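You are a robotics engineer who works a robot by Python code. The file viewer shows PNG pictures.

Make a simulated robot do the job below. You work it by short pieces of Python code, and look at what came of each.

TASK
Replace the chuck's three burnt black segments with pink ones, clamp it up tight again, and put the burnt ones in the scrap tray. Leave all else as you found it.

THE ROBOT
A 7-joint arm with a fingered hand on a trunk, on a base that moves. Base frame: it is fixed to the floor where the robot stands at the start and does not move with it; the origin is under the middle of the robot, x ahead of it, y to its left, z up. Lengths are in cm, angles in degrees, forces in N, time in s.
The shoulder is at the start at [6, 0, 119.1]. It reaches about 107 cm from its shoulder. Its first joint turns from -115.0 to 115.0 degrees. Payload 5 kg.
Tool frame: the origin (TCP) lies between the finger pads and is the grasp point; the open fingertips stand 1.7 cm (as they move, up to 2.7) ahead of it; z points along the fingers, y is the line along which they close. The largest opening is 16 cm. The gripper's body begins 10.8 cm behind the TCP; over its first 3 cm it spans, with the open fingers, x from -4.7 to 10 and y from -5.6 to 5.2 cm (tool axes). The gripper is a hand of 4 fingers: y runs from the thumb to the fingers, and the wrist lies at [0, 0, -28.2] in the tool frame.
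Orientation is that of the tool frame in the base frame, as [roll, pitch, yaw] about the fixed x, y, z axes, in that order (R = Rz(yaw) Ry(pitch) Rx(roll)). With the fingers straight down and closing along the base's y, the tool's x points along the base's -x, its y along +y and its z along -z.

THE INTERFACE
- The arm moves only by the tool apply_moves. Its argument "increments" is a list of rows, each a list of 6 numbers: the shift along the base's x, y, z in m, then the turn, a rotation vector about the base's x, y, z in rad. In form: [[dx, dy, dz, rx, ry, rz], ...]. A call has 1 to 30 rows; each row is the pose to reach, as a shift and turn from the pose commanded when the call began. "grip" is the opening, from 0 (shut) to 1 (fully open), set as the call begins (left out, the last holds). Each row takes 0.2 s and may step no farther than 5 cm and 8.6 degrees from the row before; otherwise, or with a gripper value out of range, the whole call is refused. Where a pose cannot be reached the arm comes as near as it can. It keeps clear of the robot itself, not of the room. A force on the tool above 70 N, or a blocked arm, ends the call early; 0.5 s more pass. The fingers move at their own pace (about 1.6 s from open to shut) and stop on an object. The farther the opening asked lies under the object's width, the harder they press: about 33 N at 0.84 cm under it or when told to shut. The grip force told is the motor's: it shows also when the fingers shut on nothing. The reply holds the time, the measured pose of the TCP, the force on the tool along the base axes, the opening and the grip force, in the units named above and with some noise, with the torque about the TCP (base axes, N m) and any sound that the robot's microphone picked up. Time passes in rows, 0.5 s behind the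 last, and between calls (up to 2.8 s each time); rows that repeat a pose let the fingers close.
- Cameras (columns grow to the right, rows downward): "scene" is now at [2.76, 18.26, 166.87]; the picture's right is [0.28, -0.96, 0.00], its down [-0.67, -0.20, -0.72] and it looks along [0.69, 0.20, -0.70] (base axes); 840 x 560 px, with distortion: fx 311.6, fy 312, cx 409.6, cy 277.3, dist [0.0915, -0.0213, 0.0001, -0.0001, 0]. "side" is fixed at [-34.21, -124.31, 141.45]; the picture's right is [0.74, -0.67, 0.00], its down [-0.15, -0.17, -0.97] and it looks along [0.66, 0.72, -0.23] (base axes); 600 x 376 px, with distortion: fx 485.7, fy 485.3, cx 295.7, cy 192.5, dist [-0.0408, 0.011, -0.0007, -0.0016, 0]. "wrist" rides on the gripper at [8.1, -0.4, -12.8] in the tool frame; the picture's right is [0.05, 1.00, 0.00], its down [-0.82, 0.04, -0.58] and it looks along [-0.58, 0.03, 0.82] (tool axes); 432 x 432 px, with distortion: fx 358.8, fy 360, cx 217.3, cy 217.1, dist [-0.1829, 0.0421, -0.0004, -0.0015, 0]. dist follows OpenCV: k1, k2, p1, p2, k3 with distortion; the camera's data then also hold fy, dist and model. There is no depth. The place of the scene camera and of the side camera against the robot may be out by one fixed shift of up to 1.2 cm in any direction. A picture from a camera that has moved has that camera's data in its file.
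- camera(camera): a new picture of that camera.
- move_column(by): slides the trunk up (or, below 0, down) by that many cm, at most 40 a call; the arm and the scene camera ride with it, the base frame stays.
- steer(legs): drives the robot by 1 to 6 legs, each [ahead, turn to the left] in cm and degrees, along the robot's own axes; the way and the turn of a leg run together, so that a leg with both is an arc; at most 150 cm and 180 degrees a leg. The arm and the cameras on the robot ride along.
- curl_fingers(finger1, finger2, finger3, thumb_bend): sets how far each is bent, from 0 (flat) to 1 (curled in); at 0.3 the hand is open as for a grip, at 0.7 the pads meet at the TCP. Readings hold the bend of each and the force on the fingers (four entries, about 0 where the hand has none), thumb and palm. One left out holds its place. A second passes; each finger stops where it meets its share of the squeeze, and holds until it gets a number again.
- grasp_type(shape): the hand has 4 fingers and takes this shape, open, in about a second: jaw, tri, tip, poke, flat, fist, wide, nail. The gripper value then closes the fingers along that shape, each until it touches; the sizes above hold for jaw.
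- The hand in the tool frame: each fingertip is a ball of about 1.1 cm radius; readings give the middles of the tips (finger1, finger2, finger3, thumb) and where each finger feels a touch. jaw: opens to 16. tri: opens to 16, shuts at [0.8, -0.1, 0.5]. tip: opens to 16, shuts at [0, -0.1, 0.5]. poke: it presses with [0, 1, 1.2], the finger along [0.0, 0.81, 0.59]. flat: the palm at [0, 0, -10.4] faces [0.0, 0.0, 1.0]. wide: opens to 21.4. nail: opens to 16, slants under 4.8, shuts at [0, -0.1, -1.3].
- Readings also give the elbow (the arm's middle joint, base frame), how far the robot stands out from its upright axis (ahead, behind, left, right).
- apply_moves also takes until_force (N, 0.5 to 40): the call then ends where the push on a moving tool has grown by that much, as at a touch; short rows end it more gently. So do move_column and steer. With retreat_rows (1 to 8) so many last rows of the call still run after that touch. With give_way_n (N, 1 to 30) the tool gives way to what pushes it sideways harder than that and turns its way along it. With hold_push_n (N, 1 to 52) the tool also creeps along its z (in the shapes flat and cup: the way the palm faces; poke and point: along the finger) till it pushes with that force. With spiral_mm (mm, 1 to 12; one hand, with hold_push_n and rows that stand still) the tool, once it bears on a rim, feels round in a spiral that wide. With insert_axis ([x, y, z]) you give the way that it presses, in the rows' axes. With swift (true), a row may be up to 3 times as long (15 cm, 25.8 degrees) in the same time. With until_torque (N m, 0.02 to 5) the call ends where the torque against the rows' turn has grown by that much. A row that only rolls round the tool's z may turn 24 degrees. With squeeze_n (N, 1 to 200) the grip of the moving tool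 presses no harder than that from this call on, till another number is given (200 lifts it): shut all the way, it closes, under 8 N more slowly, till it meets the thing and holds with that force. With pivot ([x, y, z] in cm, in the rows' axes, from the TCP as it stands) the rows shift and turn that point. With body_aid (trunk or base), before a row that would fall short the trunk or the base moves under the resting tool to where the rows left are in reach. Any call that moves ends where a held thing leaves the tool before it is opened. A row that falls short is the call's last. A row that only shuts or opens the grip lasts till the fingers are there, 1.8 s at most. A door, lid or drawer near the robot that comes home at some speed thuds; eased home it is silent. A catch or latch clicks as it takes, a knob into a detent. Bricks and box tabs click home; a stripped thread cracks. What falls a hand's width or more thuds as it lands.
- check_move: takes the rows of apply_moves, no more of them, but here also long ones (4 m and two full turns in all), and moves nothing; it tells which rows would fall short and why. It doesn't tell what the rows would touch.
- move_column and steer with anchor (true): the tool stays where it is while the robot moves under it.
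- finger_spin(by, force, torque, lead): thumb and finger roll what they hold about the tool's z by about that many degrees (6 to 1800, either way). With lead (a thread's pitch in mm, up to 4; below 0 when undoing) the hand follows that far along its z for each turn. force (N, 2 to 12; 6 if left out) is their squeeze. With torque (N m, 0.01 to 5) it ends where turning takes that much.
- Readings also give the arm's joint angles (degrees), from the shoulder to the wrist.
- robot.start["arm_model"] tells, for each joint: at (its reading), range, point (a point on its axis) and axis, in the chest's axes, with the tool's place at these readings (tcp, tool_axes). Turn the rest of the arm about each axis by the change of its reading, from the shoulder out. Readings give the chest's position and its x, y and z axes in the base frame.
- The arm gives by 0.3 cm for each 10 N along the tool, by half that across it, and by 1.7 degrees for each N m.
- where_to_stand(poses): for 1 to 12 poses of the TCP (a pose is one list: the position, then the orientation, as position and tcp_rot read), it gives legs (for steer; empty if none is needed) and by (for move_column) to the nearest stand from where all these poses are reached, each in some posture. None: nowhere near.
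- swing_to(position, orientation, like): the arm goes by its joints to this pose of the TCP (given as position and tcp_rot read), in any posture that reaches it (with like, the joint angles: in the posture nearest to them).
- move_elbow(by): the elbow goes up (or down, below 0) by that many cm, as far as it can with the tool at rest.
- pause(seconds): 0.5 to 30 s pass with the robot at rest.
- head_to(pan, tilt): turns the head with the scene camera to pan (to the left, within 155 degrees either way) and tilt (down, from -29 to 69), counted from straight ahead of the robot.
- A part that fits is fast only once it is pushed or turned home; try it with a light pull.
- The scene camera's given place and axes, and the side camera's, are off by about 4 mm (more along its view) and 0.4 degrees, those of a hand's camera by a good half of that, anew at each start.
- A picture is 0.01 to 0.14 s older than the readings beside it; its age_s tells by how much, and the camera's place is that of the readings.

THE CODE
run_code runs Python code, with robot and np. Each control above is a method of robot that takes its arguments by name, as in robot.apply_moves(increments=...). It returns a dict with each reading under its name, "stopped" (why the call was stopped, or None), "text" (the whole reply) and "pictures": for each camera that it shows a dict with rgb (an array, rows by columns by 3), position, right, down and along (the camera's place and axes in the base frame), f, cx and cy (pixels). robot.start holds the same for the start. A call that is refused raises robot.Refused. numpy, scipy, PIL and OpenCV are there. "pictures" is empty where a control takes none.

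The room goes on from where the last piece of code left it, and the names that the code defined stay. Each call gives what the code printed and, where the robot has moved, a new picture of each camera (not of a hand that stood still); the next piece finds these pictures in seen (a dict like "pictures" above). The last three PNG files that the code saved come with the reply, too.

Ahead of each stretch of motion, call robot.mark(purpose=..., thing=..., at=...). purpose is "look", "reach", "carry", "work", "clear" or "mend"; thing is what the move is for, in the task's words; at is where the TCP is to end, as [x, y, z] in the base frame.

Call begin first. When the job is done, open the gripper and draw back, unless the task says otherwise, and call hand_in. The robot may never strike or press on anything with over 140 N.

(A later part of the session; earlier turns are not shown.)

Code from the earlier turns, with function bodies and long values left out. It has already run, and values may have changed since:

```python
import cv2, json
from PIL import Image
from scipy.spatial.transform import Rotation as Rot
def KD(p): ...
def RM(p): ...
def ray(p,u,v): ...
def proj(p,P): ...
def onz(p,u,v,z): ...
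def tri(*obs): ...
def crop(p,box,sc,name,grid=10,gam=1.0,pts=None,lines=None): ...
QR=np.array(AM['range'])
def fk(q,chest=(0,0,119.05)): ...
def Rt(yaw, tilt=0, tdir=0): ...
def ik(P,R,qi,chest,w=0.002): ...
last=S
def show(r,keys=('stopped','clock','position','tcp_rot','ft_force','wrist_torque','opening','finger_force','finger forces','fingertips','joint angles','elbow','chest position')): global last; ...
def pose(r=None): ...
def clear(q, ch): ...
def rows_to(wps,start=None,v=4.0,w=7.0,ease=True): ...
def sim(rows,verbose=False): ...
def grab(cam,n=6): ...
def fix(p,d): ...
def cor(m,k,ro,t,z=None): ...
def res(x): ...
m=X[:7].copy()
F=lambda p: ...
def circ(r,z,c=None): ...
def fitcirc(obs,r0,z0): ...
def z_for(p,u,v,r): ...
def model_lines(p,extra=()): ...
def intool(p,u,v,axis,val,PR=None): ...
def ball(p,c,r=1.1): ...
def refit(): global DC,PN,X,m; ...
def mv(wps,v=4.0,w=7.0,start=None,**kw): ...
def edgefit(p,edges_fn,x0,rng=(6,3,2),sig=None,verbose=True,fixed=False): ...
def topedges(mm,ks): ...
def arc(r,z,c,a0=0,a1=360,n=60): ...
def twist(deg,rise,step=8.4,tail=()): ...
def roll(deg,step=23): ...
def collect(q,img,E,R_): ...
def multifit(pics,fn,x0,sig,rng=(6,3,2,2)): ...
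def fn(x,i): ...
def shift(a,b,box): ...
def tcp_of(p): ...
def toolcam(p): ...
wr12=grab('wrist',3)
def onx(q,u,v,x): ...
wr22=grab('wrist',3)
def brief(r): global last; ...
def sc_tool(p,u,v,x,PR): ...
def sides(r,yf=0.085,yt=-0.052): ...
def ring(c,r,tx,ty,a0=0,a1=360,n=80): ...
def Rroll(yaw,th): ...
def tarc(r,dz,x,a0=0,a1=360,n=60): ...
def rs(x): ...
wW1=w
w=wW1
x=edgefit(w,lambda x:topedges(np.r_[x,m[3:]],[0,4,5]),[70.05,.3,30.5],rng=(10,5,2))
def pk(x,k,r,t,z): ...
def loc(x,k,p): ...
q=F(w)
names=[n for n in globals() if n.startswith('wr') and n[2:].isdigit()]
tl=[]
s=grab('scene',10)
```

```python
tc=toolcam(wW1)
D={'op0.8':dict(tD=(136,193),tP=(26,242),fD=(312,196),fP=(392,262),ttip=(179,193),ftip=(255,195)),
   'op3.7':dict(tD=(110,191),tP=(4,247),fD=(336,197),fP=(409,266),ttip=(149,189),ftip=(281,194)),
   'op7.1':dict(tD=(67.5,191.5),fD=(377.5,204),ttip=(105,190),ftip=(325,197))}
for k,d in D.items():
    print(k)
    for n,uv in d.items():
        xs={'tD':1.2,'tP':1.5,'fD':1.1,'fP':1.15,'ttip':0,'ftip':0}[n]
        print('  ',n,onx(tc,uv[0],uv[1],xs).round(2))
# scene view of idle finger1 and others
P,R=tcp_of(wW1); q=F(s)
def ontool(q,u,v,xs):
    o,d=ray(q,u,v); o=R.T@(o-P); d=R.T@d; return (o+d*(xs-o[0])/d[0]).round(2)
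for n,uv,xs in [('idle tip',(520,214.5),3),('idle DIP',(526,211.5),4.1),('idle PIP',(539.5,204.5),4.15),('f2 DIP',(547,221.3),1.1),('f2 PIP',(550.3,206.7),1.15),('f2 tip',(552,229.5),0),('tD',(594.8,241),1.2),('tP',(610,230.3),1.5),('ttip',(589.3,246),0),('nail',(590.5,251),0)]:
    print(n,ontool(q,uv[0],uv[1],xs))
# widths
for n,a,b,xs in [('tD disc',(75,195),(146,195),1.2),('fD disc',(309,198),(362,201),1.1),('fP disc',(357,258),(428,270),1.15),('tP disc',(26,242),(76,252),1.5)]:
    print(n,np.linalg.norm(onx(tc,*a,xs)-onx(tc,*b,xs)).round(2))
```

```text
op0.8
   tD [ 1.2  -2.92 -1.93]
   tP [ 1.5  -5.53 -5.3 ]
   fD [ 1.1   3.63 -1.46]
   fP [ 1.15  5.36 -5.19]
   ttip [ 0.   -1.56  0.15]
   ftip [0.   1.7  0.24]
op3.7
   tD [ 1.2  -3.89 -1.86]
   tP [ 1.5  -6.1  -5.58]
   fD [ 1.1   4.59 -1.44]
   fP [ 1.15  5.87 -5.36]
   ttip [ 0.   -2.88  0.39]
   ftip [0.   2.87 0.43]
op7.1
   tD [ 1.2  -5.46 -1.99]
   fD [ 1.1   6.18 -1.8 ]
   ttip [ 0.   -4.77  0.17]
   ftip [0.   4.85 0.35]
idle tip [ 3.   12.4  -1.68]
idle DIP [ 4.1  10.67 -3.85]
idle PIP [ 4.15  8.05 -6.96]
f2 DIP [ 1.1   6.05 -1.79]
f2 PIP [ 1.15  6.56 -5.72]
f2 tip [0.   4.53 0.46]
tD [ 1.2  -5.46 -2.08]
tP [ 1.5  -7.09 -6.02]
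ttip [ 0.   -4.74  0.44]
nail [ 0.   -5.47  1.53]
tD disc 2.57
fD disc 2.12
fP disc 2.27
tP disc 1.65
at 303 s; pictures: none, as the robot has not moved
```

```python
print(QR)
def hand_pts(op,idle='flat'):
    # returns (points, radii, label) in the tool frame for the tip shape at opening op
    it=lambda v:np.interp(op,[0.8,3.7,7.1,16],v)
    f=[(op/2+1.1,0.6),(it([3.63,4.59,6.12,9.6]),it([-1.46,-1.44,-1.8,-2.2])),(it([5.36,5.87,6.56,8.1]),it([-5.19,-5.36,-5.72,-6.1])),(3.9,-12.2)]
    t=[(-op/2-1.28,0.4),(it([-2.92,-3.89,-5.46,-9.3]),it([-1.93,-1.86,-2.0,-2.2])),(it([-5.53,-6.1,-7.09,-8.9]),it([-5.3,-5.58,-6.02,-6.5])),(-3.8,-12.5)]
    fl=[(12.4,-1.5),(10.67,-3.85),(8.05,-6.96),(3.9,-12.2)]
    sq=[(9.45,0.5),(9.7,-2.3),(8.1,-6.2),(3.9,-12.2)]
    out=[]
    def chain(c,x,rs,l):
        for i in range(3):
            for s_ in np.linspace(0,1,8): out.append((x,c[i][0]+(c[i+1][0]-c[i][0])*s_,c[i][1]+(c[i+1][1]-c[i][1])*s_,rs[i]+(rs[i+1]-rs[i])*s_,l))
    chain(f,0,[1.1,1.12,1.17,1.2],0); chain(t,0,[1.22,1.25,1.5,1.6],1)
    if idle:
        for x_,l in((3,2),(-3,3)): chain(fl if idle=='flat' else sq,x_,[1.1,1.12,1.17,1.2],l)
    return np.array(out)
def boxd(p,k,r0,r1,hw,z1):
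    a=np.radians(60*k); r=p[:,0]*np.cos(a)+p[:,1]*np.sin(a); t=-p[:,0]*np.sin(a)+p[:,1]*np.cos(a)
    d=np.c_[np.abs(r-(r0+r1)/2)-(r1-r0)/2,np.abs(t)-hw,p[:,2]-z1]
    return np.linalg.norm(np.maximum(d,0),axis=1)+np.minimum(d.max(1),0)
def Rloc(th,psi,side=1):
    # local frame: x radial out, y tangential; hand leans outward by th
    R0=np.array([[-1,0,0],[0,1,0],[0,0,-1.]]) if side==1 else np.array([[1,0,0],[0,-1,0],[0,0,-1.]])
    return Rot.from_euler('z',psi,degrees=True).as_matrix()@Rot.from_euler('y',th,degrees=True).as_matrix()@R0
def clr(r0,th,psi,op,idle='flat',side=1,dz=0,own=True):
    H=hand_pts(op,idle); R=Rloc(th,psi,side); P=np.array([r0,0,91.15+dz])-R@np.array([0,-0.09,0.5])
    p=H[:,:3]@R.T+P
    nb=np.min([boxd(p,k,6.92,8.92,2.2,96.95) for k in range(1,6)],0)-H[:,3]
    ow=boxd(p,0,6.92,8.92,2.2,96.95)-H[:,3]
    return [round(float(v),2) for v in (nb[H[:,4]==0].min(),nb[H[:,4]==1].min(),ow[H[:,4]==0].min(),ow[H[:,4]==1].min(),nb[H[:,4]>1].min() if idle else 9)]
print('nb finger, nb thumb, own finger, own thumb, idles')
for th in (10,15,20,25,30,35):
    for r0 in (5.3,5.6):
        for psi in (0,-8):
            print(th,r0,psi,'shut',clr(r0,th,psi,2.3,'sq'),'open',clr(r0,th,psi,3.0))
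```

```text
[[-112.  112.]
 [ -18.  155.]
 [-147.  147.]
 [   2.  147.]
 [-164.  164.]
 [-164.  164.]
 [-172.  172.]]
nb finger, nb thumb, own finger, own thumb, idles
10 5.3 0 shut [-0.77, -1.08, 0.54, 0.31, -0.84] open [-0.82, -1.12, 0.61, 0.43, -0.04]
10 5.3 -8 shut [0.01, -1.65, 0.18, 0.67, -0.13] open [-0.08, -1.74, 0.25, 0.8, 0.6]
10 5.6 0 shut [-0.51, -0.82, 0.24, 0.03, -0.72] open [-0.56, -0.87, 0.32, 0.17, 0.07]
10 5.6 -8 shut [0.26, -1.45, -0.1, 0.38, 0.02] open [0.18, -1.48, -0.03, 0.52, 0.72]
15 5.3 0 shut [-0.38, -0.64, 0.52, 0.2, -0.54] open [-0.5, -0.7, 0.62, 0.36, 0.27]
15 5.3 -8 shut [0.17, -1.43, 0.16, 0.58, 0.1] open [0.07, -1.49, 0.25, 0.74, 0.86]
15 5.6 0 shut [-0.13, -0.39, 0.23, -0.05, -0.41] open [-0.26, -0.44, 0.33, 0.12, 0.39]
15 5.6 -8 shut [0.42, -1.17, -0.12, 0.31, 0.25] open [0.33, -1.24, -0.02, 0.48, 0.98]
20 5.3 0 shut [-0.21, -0.22, 0.5, 0.09, -0.38] open [-0.37, -0.27, 0.62, 0.27, 0.55]
20 5.3 -8 shut [0.31, -1.04, 0.12, 0.47, 0.33] open [0.22, -1.11, 0.24, 0.65, 1.09]
20 5.6 0 shut [0.01, 0.04, 0.22, -0.14, -0.35] open [-0.12, -0.01, 0.34, 0.05, 0.68]
20 5.6 -8 shut [0.57, -0.78, -0.14, 0.22, 0.47] open [0.48, -0.85, -0.01, 0.41, 1.21]
25 5.3 0 shut [-0.1, 0.2, 0.46, -0.02, -0.38] open [-0.24, 0.16, 0.61, 0.19, 0.82]
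25 5.3 -8 shut [0.46, -0.66, 0.08, 0.37, 0.46] open [0.35, -0.72, 0.23, 0.56, 1.29]
25 5.6 0 shut [0.14, 0.46, 0.2, -0.23, -0.31] open [0.02, 0.42, 0.34, -0.01, 0.95]
25 5.6 -8 shut [0.71, -0.4, -0.16, 0.13, 0.61] open [0.61, -0.46, -0.02, 0.34, 1.42]
30 5.3 0 shut [0.01, 0.54, 0.43, -0.11, -0.37] open [-0.11, 0.42, 0.59, 0.11, 1.08]
30 5.3 -8 shut [0.59, -0.3, 0.05, 0.27, 0.5] open [0.47, -0.34, 0.21, 0.48, 1.47]
30 5.6 0 shut [0.27, 0.79, 0.17, -0.3, -0.26] open [0.15, 0.67, 0.33, -0.07, 1.21]
30 5.6 -8 shut [0.83, -0.02, -0.19, 0.05, 0.65] open [0.7, -0.06, -0.03, 0.27, 1.6]
35 5.3 0 shut [0.13, 0.72, 0.4, -0.19, -0.33] open [0.01, 0.58, 0.56, 0.04, 1.3]
35 5.3 -8 shut [0.69, 0.06, 0.02, 0.18, 0.55] open [0.55, -0.0, 0.18, 0.4, 1.64]
35 5.6 0 shut [0.39, 0.97, 0.14, -0.37, -0.19] open [0.26, 0.76, 0.32, -0.12, 1.43]
35 5.6 -8 shut [0.92, 0.32, -0.22, -0.02, 0.7] open [0.78, 0.26, -0.04, 0.21, 1.81]
at 303 s; pictures: none, as the robot has not moved
```

```python
CH=np.array([70.1,0.3,30.5])
def Rz(a): return Rot.from_euler('z',a,degrees=True).as_matrix()
def wedge_pose(k,th=23,r0=5.55,psi=-1.5,side=1,z=91.15,ch=None):
    ch=CH if ch is None else ch
    A=Rz(ch[2]+60*k); R=Rloc(th,psi*side,side); P=np.array([r0,0,z])-R@np.array([0,-0.09,0.5])
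    return A@P+[ch[0],ch[1],0],A@R
eul=lambda R:[float(a) for a in Rot.from_matrix(R).as_euler('xyz',degrees=True)]
print(robot.start['stands out'],robot.start['position'])
qn=np.array(last['joint angles'],float)
for k in (5,1,3):
  for side in (1,-1):
    P,R=wedge_pose(k,side=side)
    print(k,side,P.round(1),np.round(eul(R)))
    for bx in (0,7):
        for dz in (0,10):
            best=None
            for q7 in (-150,-60,30,120):
                qi=qn.copy(); qi[6]=q7
                ch=np.array([bx,0,99.05]); q,e=ik(P+[0,0,dz],R,qi,ch)
                if best is None or e<best[1]-.01: best=(q,e,clear(q,ch))
            print('    base',bx,'dz',dz,best[0].round(0),round(best[1],2),round(best[2],1))
P,R=wedge_pose(5)
print(robot.where_to_stand(poses=[[float(a) for a in P]+eul(R),[float(a) for a in P+[0,0,10]]+eul(R)])['text'])
s=grab('scene',6); crop(s,(300,300,640,560),3,'s.png',grid=20,gam=.7)
sd=grab('side',6); crop(sd,(0,180,300,376),3,'sd.png',grid=20,gam=.6)
```

```text
[45.2, 30.2, 34.5, 35.9] [38.72, -25.08, 115.12]
5 1 [75.1 -2.5 91.6] [180. -23. 149.]
    base 0 dz 0 [   5.   71.   -6.   12.  -51.  157. -130.] 2.16 22.0
    base 0 dz 10 [   8.   62.   13.   15.  -74.  164. -133.] 4.54 13.0
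    base 7 dz 0 [   4.   51.   -6.   48.  -32.  127. -113.] 0.0 15.0
    base 7 dz 10 [   5.   54.   -4.   29.  -61.  164. -137.] 0.01 12.7
5 -1 [75.1 -2.6 91.6] [180.  23. -28.]
    base 0 dz 0 [  4.  71. -17.  12. -44. 159.  44.] 2.28 22.0
    base 0 dz 10 [  8.  61.  12.  16. -74. 164.  44.] 4.69 12.9
    base 7 dz 0 [ -7.  55. -33.  48. -19. 134.  52.] 0.0 16.5
    base 7 dz 10 [  8.  54.   8.  29. -70. 164.  42.] 0.1 12.8
1 1 [70.   6.  91.6] [-180.  -23.  -91.]
    base 0 dz 0 [-31.  42. -28.  69. -32.  91. 164.] 0.0 13.0
    base 0 dz 10 [-27.  40. -24.  57. -43. 109. 154.] 0.0 8.1
    base 7 dz 0 [   6.   33.   33.   86.  -68.   95. -172.] 0.0 7.1
    base 7 dz 10 [-27.  26. -15.  77. -47. 101. 165.] 0.0 5.5
1 -1 [70.1  6.  91.6] [180.  23.  92.]
    base 0 dz 0 [-30.  42. -27.  70. -32.  89. -17.] 0.0 12.8
    base 0 dz 10 [-27.  39. -23.  59. -43. 106. -27.] 0.0 8.0
    base 7 dz 0 [-32.  30. -21.  87. -37.  83.  -7.] 0.0 8.2
    base 7 dz 10 [-26.  26. -14.  78. -47.  99. -16.] 0.0 5.4
3 1 [65.2 -2.7 91.6] [180. -23.  29.]
    base 0 dz 0 [-23.  20. -38. 105.  24.  55.  10.] 0.0 10.8
    base 0 dz 10 [-10.  12. -22.  97.   6.  66.  21.] 0.0 5.7
    base 7 dz 0 [ -6.   8. -17. 118.  15.  47.  19.] 0.0 9.5
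    base 7 dz 10 [  6.   2.  -5. 109.   2.  62.  24.] 0.0 5.1
3 -1 [65.1 -2.5 91.6] [-180.   23. -148.]
    base 0 dz 0 [  16.   17.    8.  105.    6.   49. -156.] 0.0 10.8
    base 0 dz 10 [  13.   12.    4.   96.   -0.   65. -157.] 0.0 5.7
    base 7 dz 0 [  13.    8.    2.  117.   12.   47. -162.] 0.0 9.5
    base 7 dz 10 [  10.    2.   -1.  108.    2.   63. -160.] 0.0 5.0
legs: [[0.0, -45.0], [10.61, 0.0], [0.0, 45.0]]
by: 20.0
at 303 s; pictures: scene, wrist, side, s.png, sd.png
```

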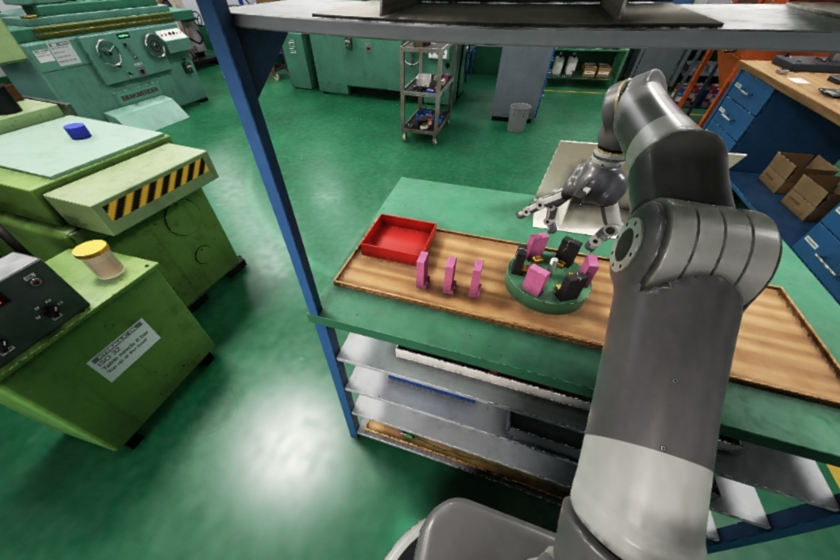

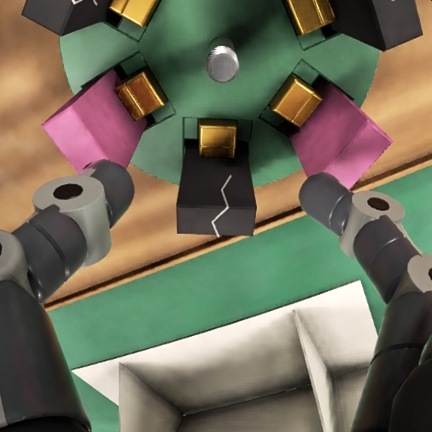

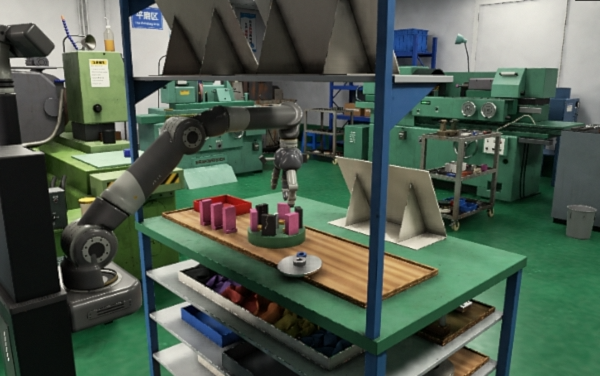

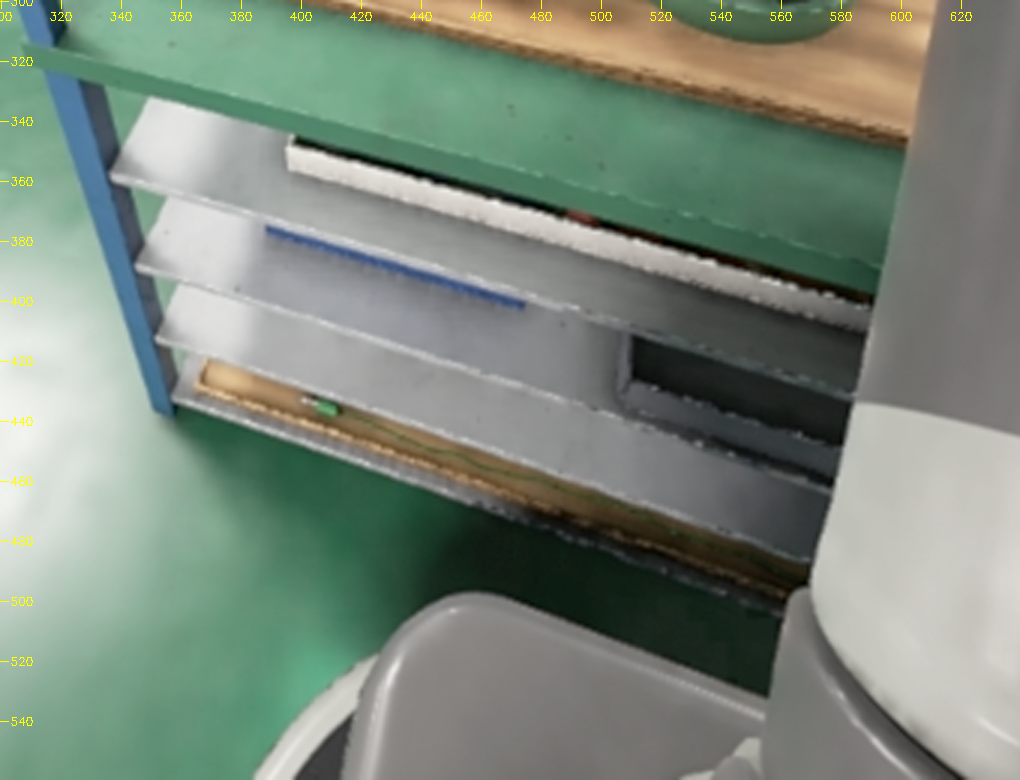

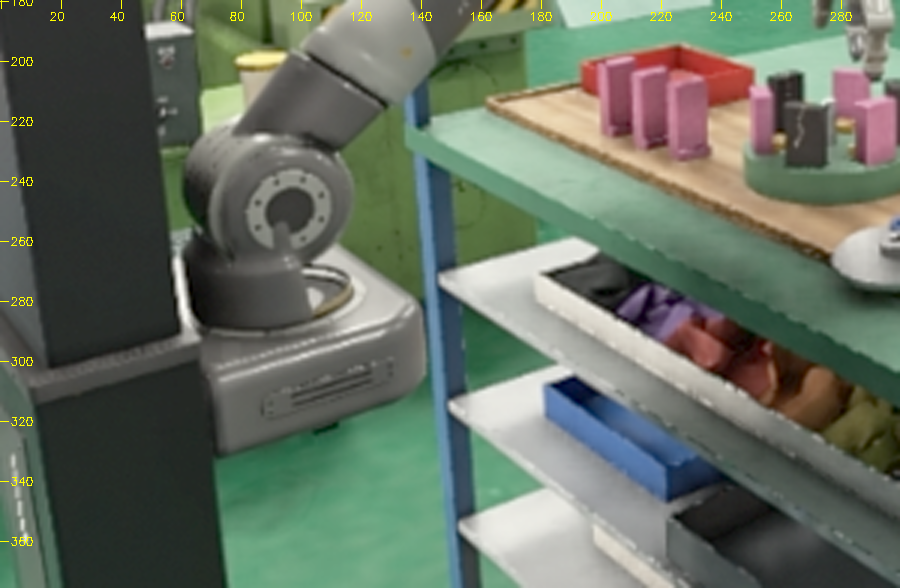

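```python
q=F(s)
print('leg foot',onz(q,352,437,0).round(1),onz(q,358,438,0).round(1))
for uv in [(308,314),(400,338),(500,364),(590,388)]: print('bench top edge',onz(q,*uv,85.2).round(1))
for z in (20,30,40):
    print(z,[onz(q,*uv,z).round(1)[:2] for uv in [(384,559),(400,536),(424,517)]])
for uv in [(470,497),(550,536)]: print('carriage',onz(q,*uv,88).round(1))
for bx in (5,6,7,8):
  for th in (20,23):
    P,R=wedge_pose(5,th=th)
    out=[]
    for dz in (0,3,6,9):
        qq,e=ik(P+[0,0,dz],R,qn,np.array([bx,0,99.05]),w=0.02); out.append((int(qq[3]),int(qq[5]),round(e,1)))
    print(bx,th,out)
```

```text
leg foot [44.5 56.4  0. ] [44.8 53.7  0. ]
bench top edge [43.7 56.7 85.2]
bench top edge [43.3 32.2 85.2]
bench top edge [43.1  9.1 85.2]
bench top edge [43.1 -8.6 85.2]
20 [array([11.5, 28.3]), array([17.5, 25.3]), array([23.9, 19.3])]
30 [array([10.8, 27.5]), array([16.3, 24.7]), array([22.3, 19.2])]
40 [array([10.1, 26.7]), array([15.2, 24.1]), array([20.6, 19.1])]
carriage [16.9 12.3 88. ]
carriage [15.9  0.9 88. ]
5 20 [(44, 124, np.float64(0.1)), (40, 131, np.float64(0.2)), (36, 139, np.float64(0.3)), (30, 148, np.float64(0.6))]
5 23 [(39, 132, np.float64(0.2)), (35, 140, np.float64(0.3)), (30, 148, np.float64(0.6)), (27, 157, np.float64(1.1))]
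6 20 [(49, 121, np.float64(0.1)), (45, 128, np.float64(0.1)), (41, 135, np.float64(0.2)), (35, 144, np.float64(0.4))]
6 23 [(44, 128, np.float64(0.1)), (40, 135, np.float64(0.2)), (36, 144, np.float64(0.4)), (31, 153, np.float64(0.7))]
7 20 [(53, 119, np.float64(0.0)), (49, 125, np.float64(0.1)), (45, 131, np.float64(0.1)), (40, 140, np.float64(0.2))]
7 23 [(48, 125, np.float64(0.1)), (45, 132, np.float64(0.1)), (41, 139, np.float64(0.2)), (36, 148, np.float64(0.4))]
8 20 [(56, 116, np.float64(0.0)), (53, 122, np.float64(0.0)), (49, 128, np.float64(0.1)), (45, 136, np.float64(0.2))]
8 23 [(52, 122, np.float64(0.1)), (49, 129, np.float64(0.1)), (45, 136, np.float64(0.2)), (40, 144, np.float64(0.3))]
at 303 s; pictures: none, as the robot has not moved
```

```python
PW,RW=wedge_pose(5,th=23)
robot.mark(purpose='reach',thing='brass wedge of the far burnt segment',at=[float(a) for a in PW])
r=show(robot.steer(legs=[[7.5,0]],anchor=True)); print(r['robot x, y, heading'])
P0,R0=pose()
rows=rows_to([(PW+[0,0,7.6],RW)],v=1.5,w=4.5); sim(rows)
rr=rows+[[rows[-1][0],rows[-1][1],rows[-1][2]-d/100]+rows[-1][3:] for d in (2,4,6,7.6)]
print(robot.check_move(increments=rr)['text'])
```

```text
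stopped: None | clock: 305.5 | position: [73.86, -1.94, 100.3] | tcp_rot: [179.6, -0.2, 150.2] | ft_force: [-0.1, -0.1, 0.3] | wrist_torque: [-0.05, 0.01, -0.01] | opening: 7.12 | finger_force: 0.1 | finger forces: [0.0, 0.0, 0.1, 0.0, 0.1, 0.1] | fingertips: [[3.07, 12.38, -1.52], [0.05, 4.53, 0.65], [-2.99, 12.4, -1.52], [0.01, -4.81, 0.38]] | joint angles: [5.1, 27.1, 4.6, 73.4, -30.4, 95.2, -89.7] | elbow: [34.47, -1.73, 131.42] | chest position: [7.48, 0.01, 99.04]
[7.5, -0.03, 0.1]
n 8 end q [   8.   50.    4.   39.  -50.  145. -120.] max err 0.0 min shelf gap 5.5
every row is in reach
fingertips at the last pose, as now bent (base frame): [[79.7, 9.2, 94.2], [77.3, 1.6, 91.0], [84.4, 6.4, 91.8], [72.6, -6.6, 91.3]]
at 306 s; pictures: scene, wrist, side
```

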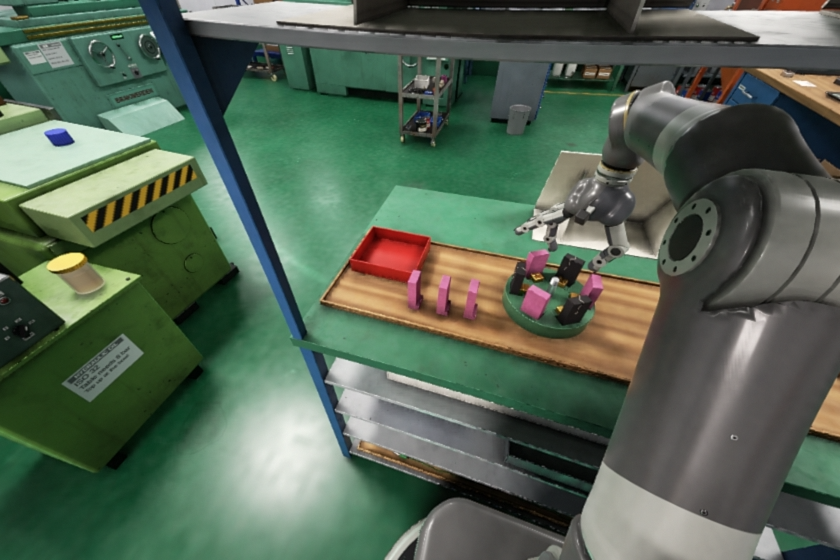

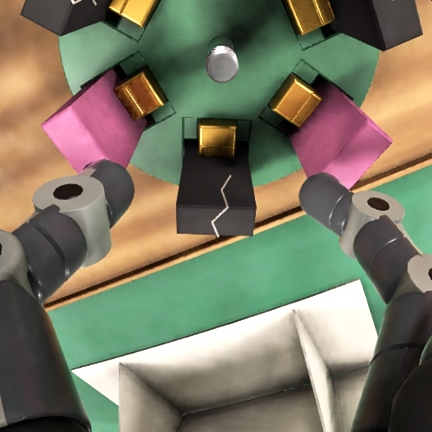

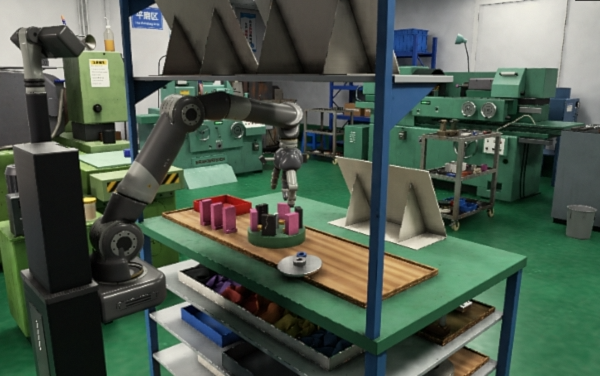

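```python
r=brief(robot.apply_moves(increments=rows+[rows[-1]],grip=0.19)); print(r['joint angles'],r['fingertips'])
def wedge_edges(x,ks,z=91.1):
    E=[]
    for k in ks:
        c=[pk(x,k,*a,z) for a in((4.6,-1.2),(4.6,1.2),(6.87,1.2),(6.87,-1.2))]
        E+=[(c[i],c[(i+1)%4]) for i in range(4)]
    return E
def pocket_edges(x,ks,z=89.88):
    E=[]
    for k in ks:
        for s_ in (1,-1):
            E+=[(pk(x,k,4.55,s_*2.33,z),pk(x,k,6.15,s_*2.33,z)),(pk(x,k,4.55,s_*2.33,z),pk(x,k,4.55,s_*1.3,z)),(pk(x,k,6.15,s_*2.3,z),pk(x,k,6.15,s_*1.3,z))]
    return E
def chuckfit(w,ks=range(6),wk=None,x0=None,rng=(8,4,2),name='w.png'):
    wk=ks if wk is None else wk
    x0=np.r_[CH,0] if x0 is None else x0
    fn=lambda x:wedge_edges(x,wk,91.1+x[3])+pocket_edges(x,ks,89.88+x[3])
    x=edgefit(w,fn,x0,rng=rng)
    if name: crop(w,(0,0,432,432),2,name,grid=50,gam=.8,lines=[proj(F(w),np.array(e)) for e in fn(x)])
    return x
def tips_local(w,x,k,r=None):
    r=r or last; P,R=tcp_of(w)
    for nm,i in (('finger',1),('thumb',3)): print(nm,loc(x,k,P+R@np.array(r['fingertips'][i])-[0,0,x[3]]),end='  ')
    print('tcp',P.round(2),np.round(eul(R),1))
w=grab('wrist',5); x=chuckfit(w); tips_local(w,x,5)
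crop(w,(0,0,432,432),2,'a.png',grid=50,gam=.8)
```

```text
None [75.09, -2.58, 99.12] [179.8, -23.0, 149.1] F [-0.1, -0.3, 0.1] T [-0.02, -0.01, 0.02] open 3.1 [0.0, 0.1, 0.0, 0.0, 0.0] [0.08, 2.51, 0.61] [0.04, -2.69, 0.46] idle 12.38 12.52 []
[7.8, 50.7, 3.4, 38.4, -50.2, 145.4, -120.8] [[3.07, 12.38, -1.52], [0.08, 2.51, 0.61], [-2.99, 12.52, -1.5], [0.04, -2.69, 0.46]]
edgefit [70.174  0.33  30.27  -0.08 ] n 419 / 480 med 0.65
finger [ 5.42  2.55 98.78]  thumb [ 5.39 -2.65 98.89]  tcp [75.12 -2.45 99.22] [179.9 -23.  149. ]
at 308 s; pictures: scene, wrist, side, w.png, a.png
```

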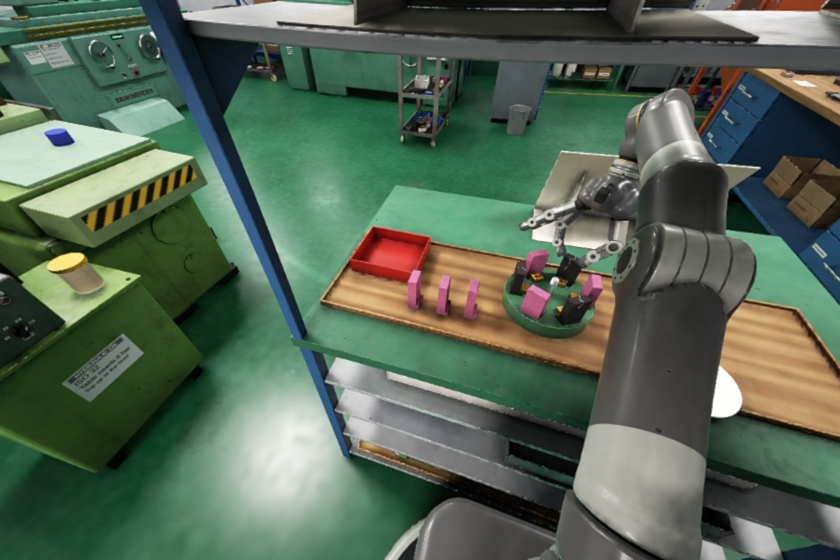

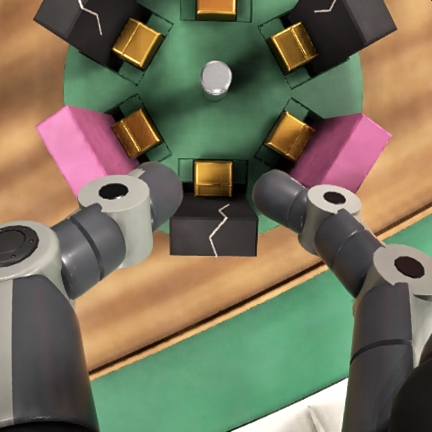

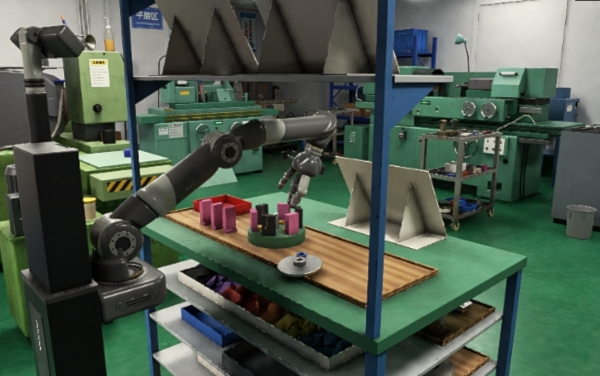

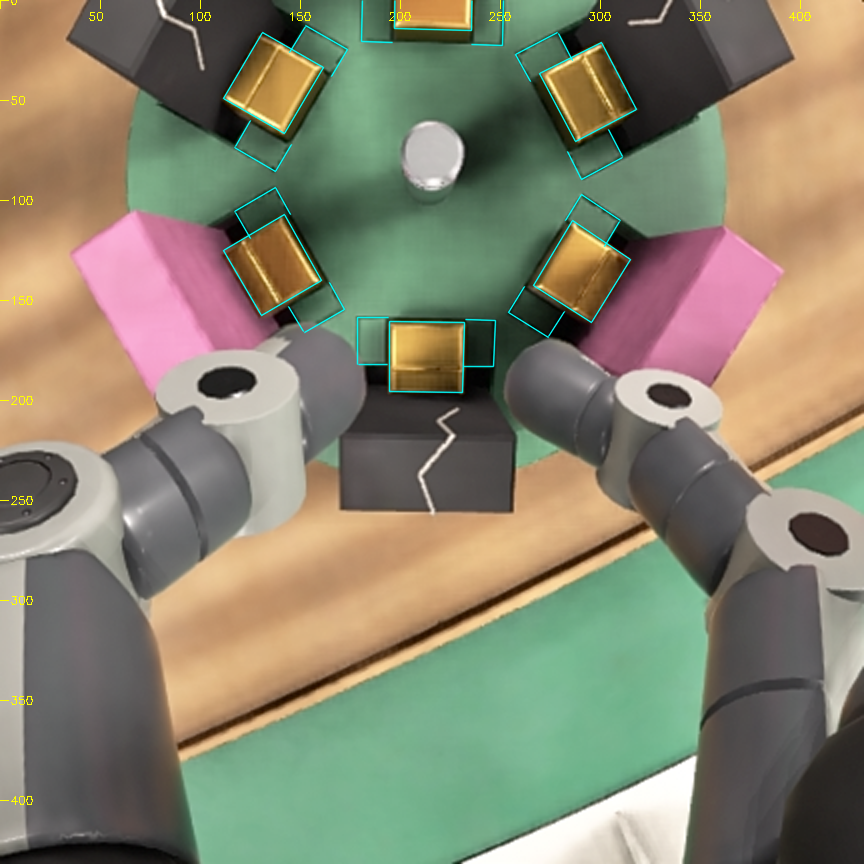

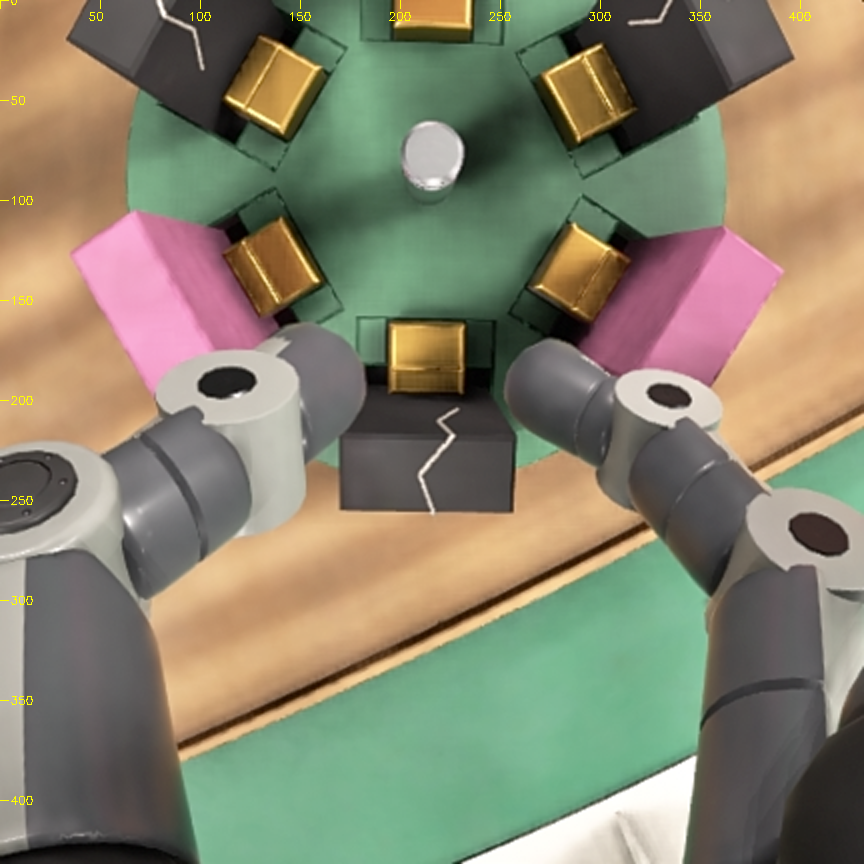

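```python
def er(k,ch=None):
    a=np.radians((CH if ch is None else ch)[2]+60*k); return np.array([np.cos(a),np.sin(a),0])
def et(k,ch=None):
    e=er(k,ch); return np.array([-e[1],e[0],0])
def down(ds,sh=(0,0,0),n=2,rv=(0,0,0)):
    return [[float(a) for a in np.r_[(np.array(sh)*min(1,(i+1)/n)+[0,0,-d])/100,np.array(rv)*min(1,(i+1)/n)]] for i,d in enumerate(ds)]
CH=np.array([70.15,0.32,30.35])
r=brief(robot.apply_moves(increments=down([0.5,1.4,2.4,3.4,4.4,5.4,6.2,6.8,7.2,7.45,7.65,7.85,8.05],0.12*er(5)),until_force=2.5))
w=grab('wrist',5); x=chuckfit(w,wk=[0,1,3,4,5],name=None); tips_local(w,x,5)
crop(w,(0,0,432,432),2,'a.png',grid=50,gam=.8)
crop(grab('side',6),(245,175,320,250),10,'sd.png',gam=.8)
```

```text
stopped in row 11: the force on the tool changed by as much as was asked; the commanded pose now lies on the row's line, as far along as the tool got [75.28, -2.5, 92.12] [179.8, -23.2, 149.0] F [0.9, -1.6, 0.0] T [0.04, 0.04, -0.04] open 2.94 [0.0, 1.3, 0.0, 0.0, 0.4] [-0.01, 2.64, 0.74] [0.07, -2.79, 0.36] idle 12.44 12.52 ['touch: [-, [0.9, 5.0, -0.7], -, [1.09, -6.66, -4.41]]']
edgefit [70.245  0.45  30.257 -0.211] n 233 / 448 med 0.66
finger [ 5.55  2.65 91.57]  thumb [ 5.51 -2.78 91.94]  tcp [75.26 -2.41 92.04] [179.8 -23.1 149. ]
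at 311 s; pictures: scene, wrist, side, a.png, sd.png
```

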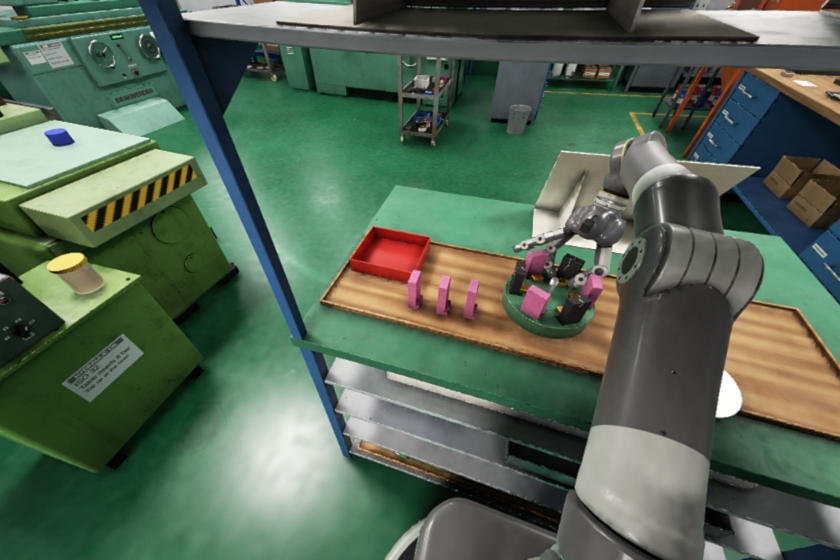

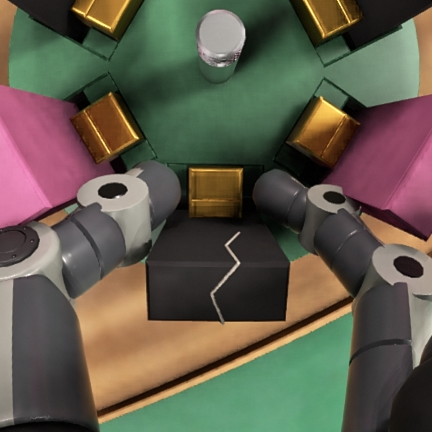

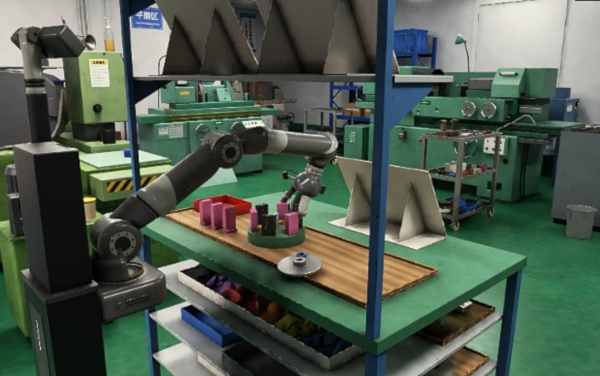

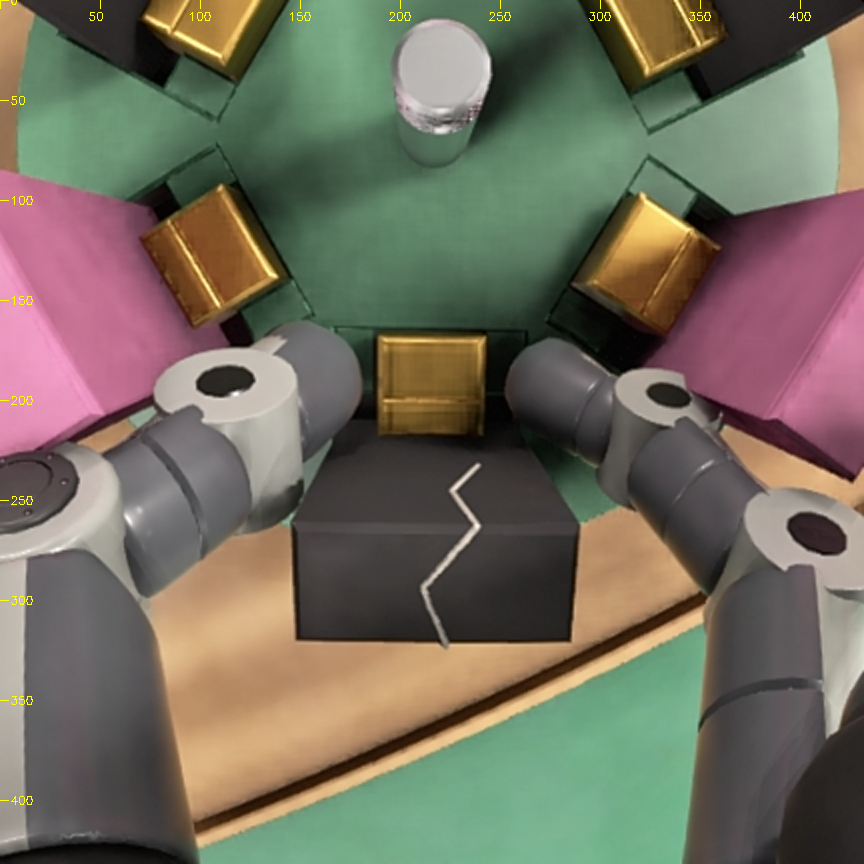

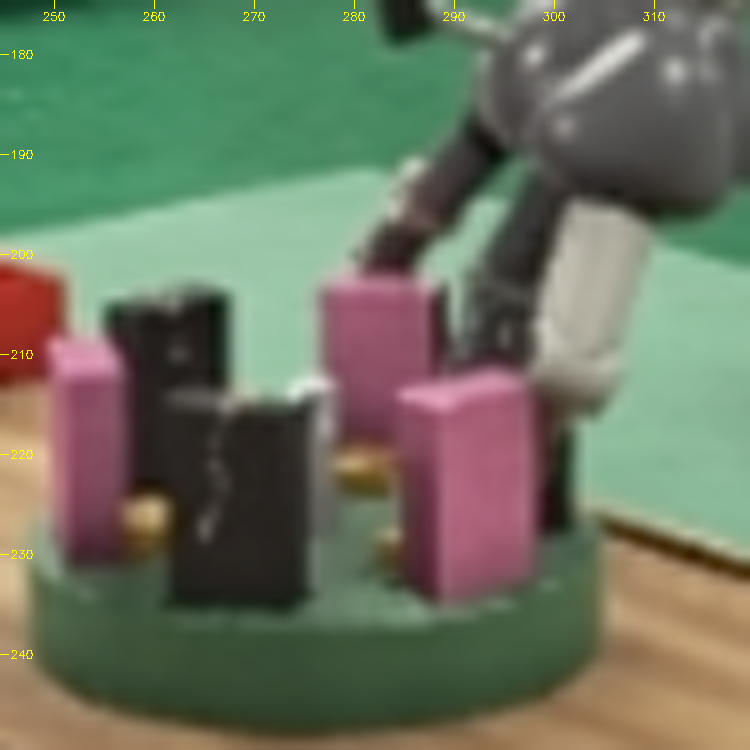

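```python
P0,R0=pose()
piv=R0@np.array([0,0,0.5])
rows=down([0.0,0.1,0.3,0.45,0.6,0.75,0.9],0.1*er(5),3,et(5)*np.radians(4))
r=brief(robot.apply_moves(increments=rows,pivot=[float(a) for a in piv],grip=0.168,until_force=3))
w=grab('wrist',5); x=chuckfit(w,wk=[0,1,3,4,5],name=None); tips_local(w,x,5)
crop(w,(0,0,432,432),2,'a.png',grid=50,gam=.8)
```

```text
stopped in row 6: the force on the tool changed by as much as was asked; the commanded pose now lies on the row's line, as far along as the tool got [75.38, -2.65, 91.88] [180.0, -26.7, 148.9] F [-0.4, -0.9, 2.3] T [-0.08, 0.03, 0.03] open 2.54 [0.1, 0.1, 0.0, 0.1, 2.2] [-0.02, 2.37, 0.74] [-0.01, -2.74, 0.45] idle 12.44 12.52 ['touch: [-, -, -, [-0.86, -2.96, 1.86]]']
edgefit [70.178  0.209 30.168  0.037] n 242 / 448 med 0.73
finger [ 5.6   2.43 91.15]  thumb [ 5.61 -2.68 91.42]  tcp [75.29 -2.66 91.86] [-179.9  -26.7  148.9]
at 313 s; pictures: scene, wrist, side, a.png
```

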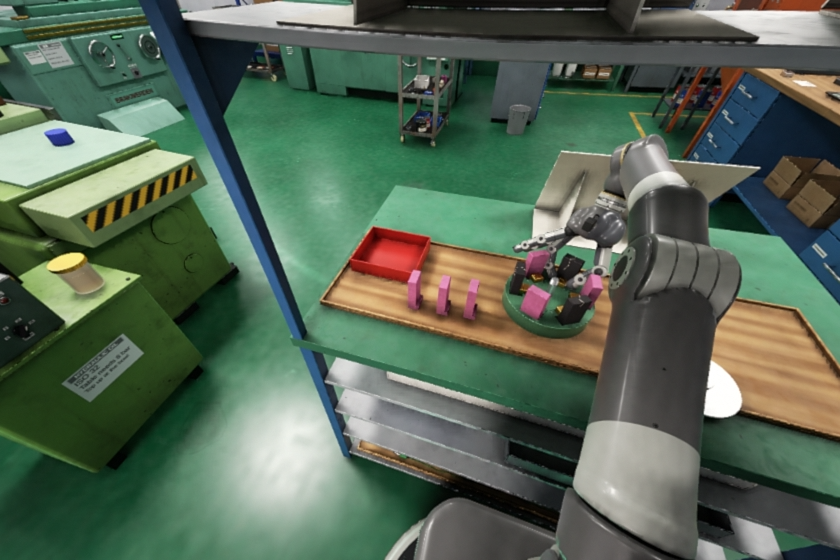

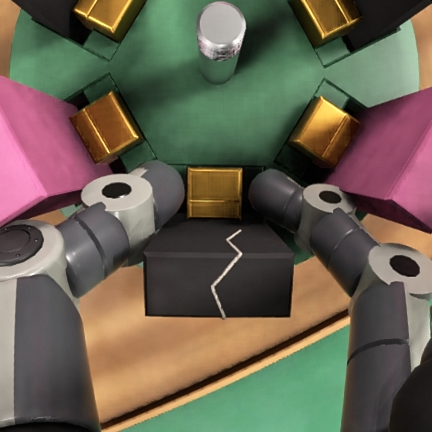

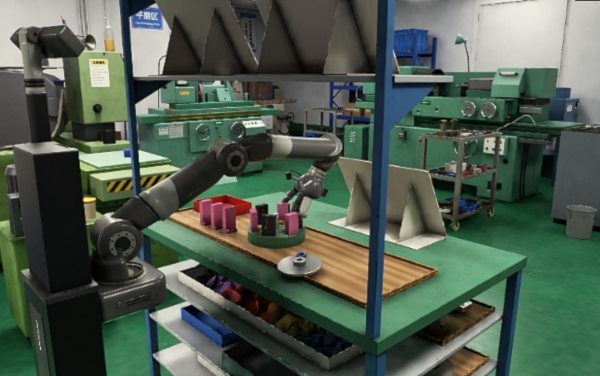

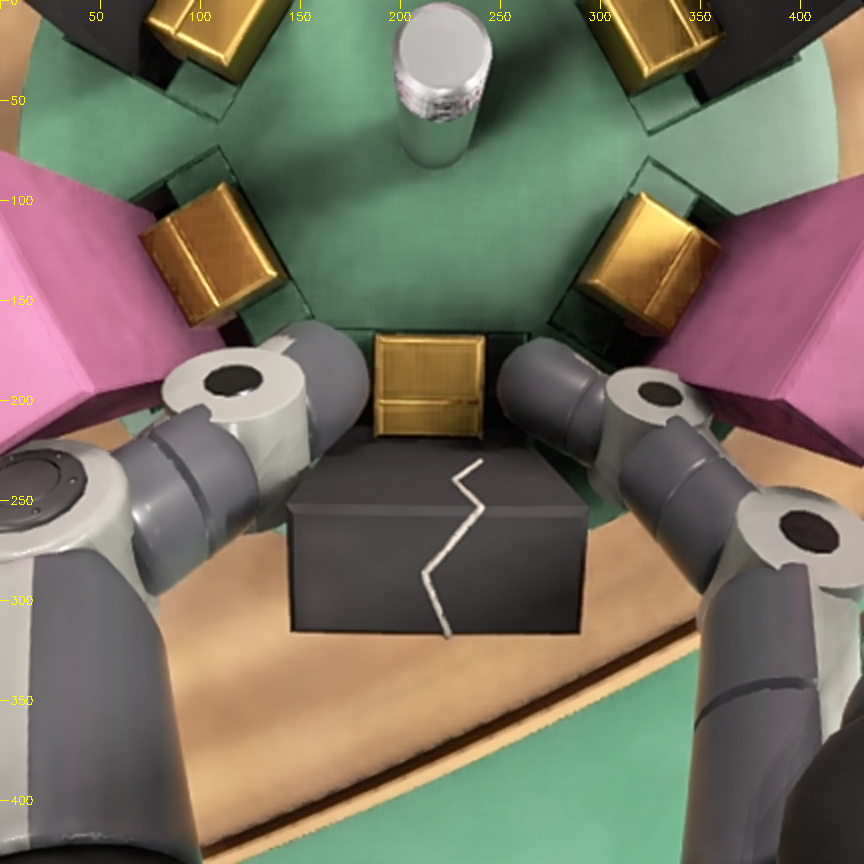

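```python
r=brief(robot.apply_moves(increments=down([0.06]*5,0.05*et(5),1),grip=0.0,squeeze_n=8))
print(r['fingertips'])
wa=grab('wrist',4); x=chuckfit(wa,wk=[0,1,3,4],name=None); tips_local(wa,x,5)
robot.mark(purpose='carry',thing='brass wedge of the far burnt segment',at=[74,-16,90])
r=brief(robot.apply_moves(increments=down([-.15,-.4,-.7,-1.0,-1.2,-1.2,-1.2,-1.2])))
print(r['fingertips'])
w=grab('wrist',4); x=chuckfit(w,wk=[0,1,3,4],name=None); tips_local(w,x,5)
crop(wa,(100,100,340,300),4,'a.png',grid=20,gam=.8)
crop(w,(100,100,340,300),4,'b.png',grid=20,gam=.8)
```

```text
None [75.5, -2.54, 91.92] [179.7, -26.9, 148.7] F [-2.07, 0.34, 4.21] T [0.09, 0.01, -0.17] open 1.73 [3.7, 5.5, 0.1, 0.0, 9.2] [0.05, 1.47, 0.56] [-0.08, -2.25, 0.38] idle 10.61 9.61 ['touch: [[3.31, 6.94, -3.71], [-0.2, 1.01, 0.97], -, [-0.48, -1.68, 0.25]]']
[[2.98, 10.61, 0.0], [0.05, 1.47, 0.56], [-2.93, 9.61, 0.39], [-0.08, -2.25, 0.38]]
edgefit [70.191  0.183 30.207  0.025] n 206 / 416 med 0.59
finger [ 5.49  1.68 91.41]  thumb [ 5.58 -2.05 91.5 ]  tcp [75.28 -2.5  91.91] [179.8 -26.8 148.7]
None [75.4, -2.54, 92.93] [179.7, -26.8, 148.9] F [-2.58, 0.04, -2.29] T [0.13, -0.08, -0.08] open 1.29 [0.4, 4.3, 0.1, 0.0, 5.9] [0.0, 1.21, 0.48] [-0.02, -1.81, 0.34] idle 10.41 9.34 ['touch: [[3.26, 7.35, -2.73], [-0.63, 1.13, 1.49], -, [-0.56, -1.95, -1.86]]']
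[[2.99, 10.41, 0.11], [0.0, 1.21, 0.48], [-3.01, 9.34, 0.38], [-0.02, -1.81, 0.34]]
edgefit [70.201  0.213 30.592  0.009] n 223 / 416 med 0.65
finger [ 5.54  1.27 92.43]  thumb [ 5.53 -1.75 92.53]  tcp [75.21 -2.55 92.86] [179.6 -26.8 149. ]
at 317 s; pictures: scene, wrist, side, a.png, b.png
```

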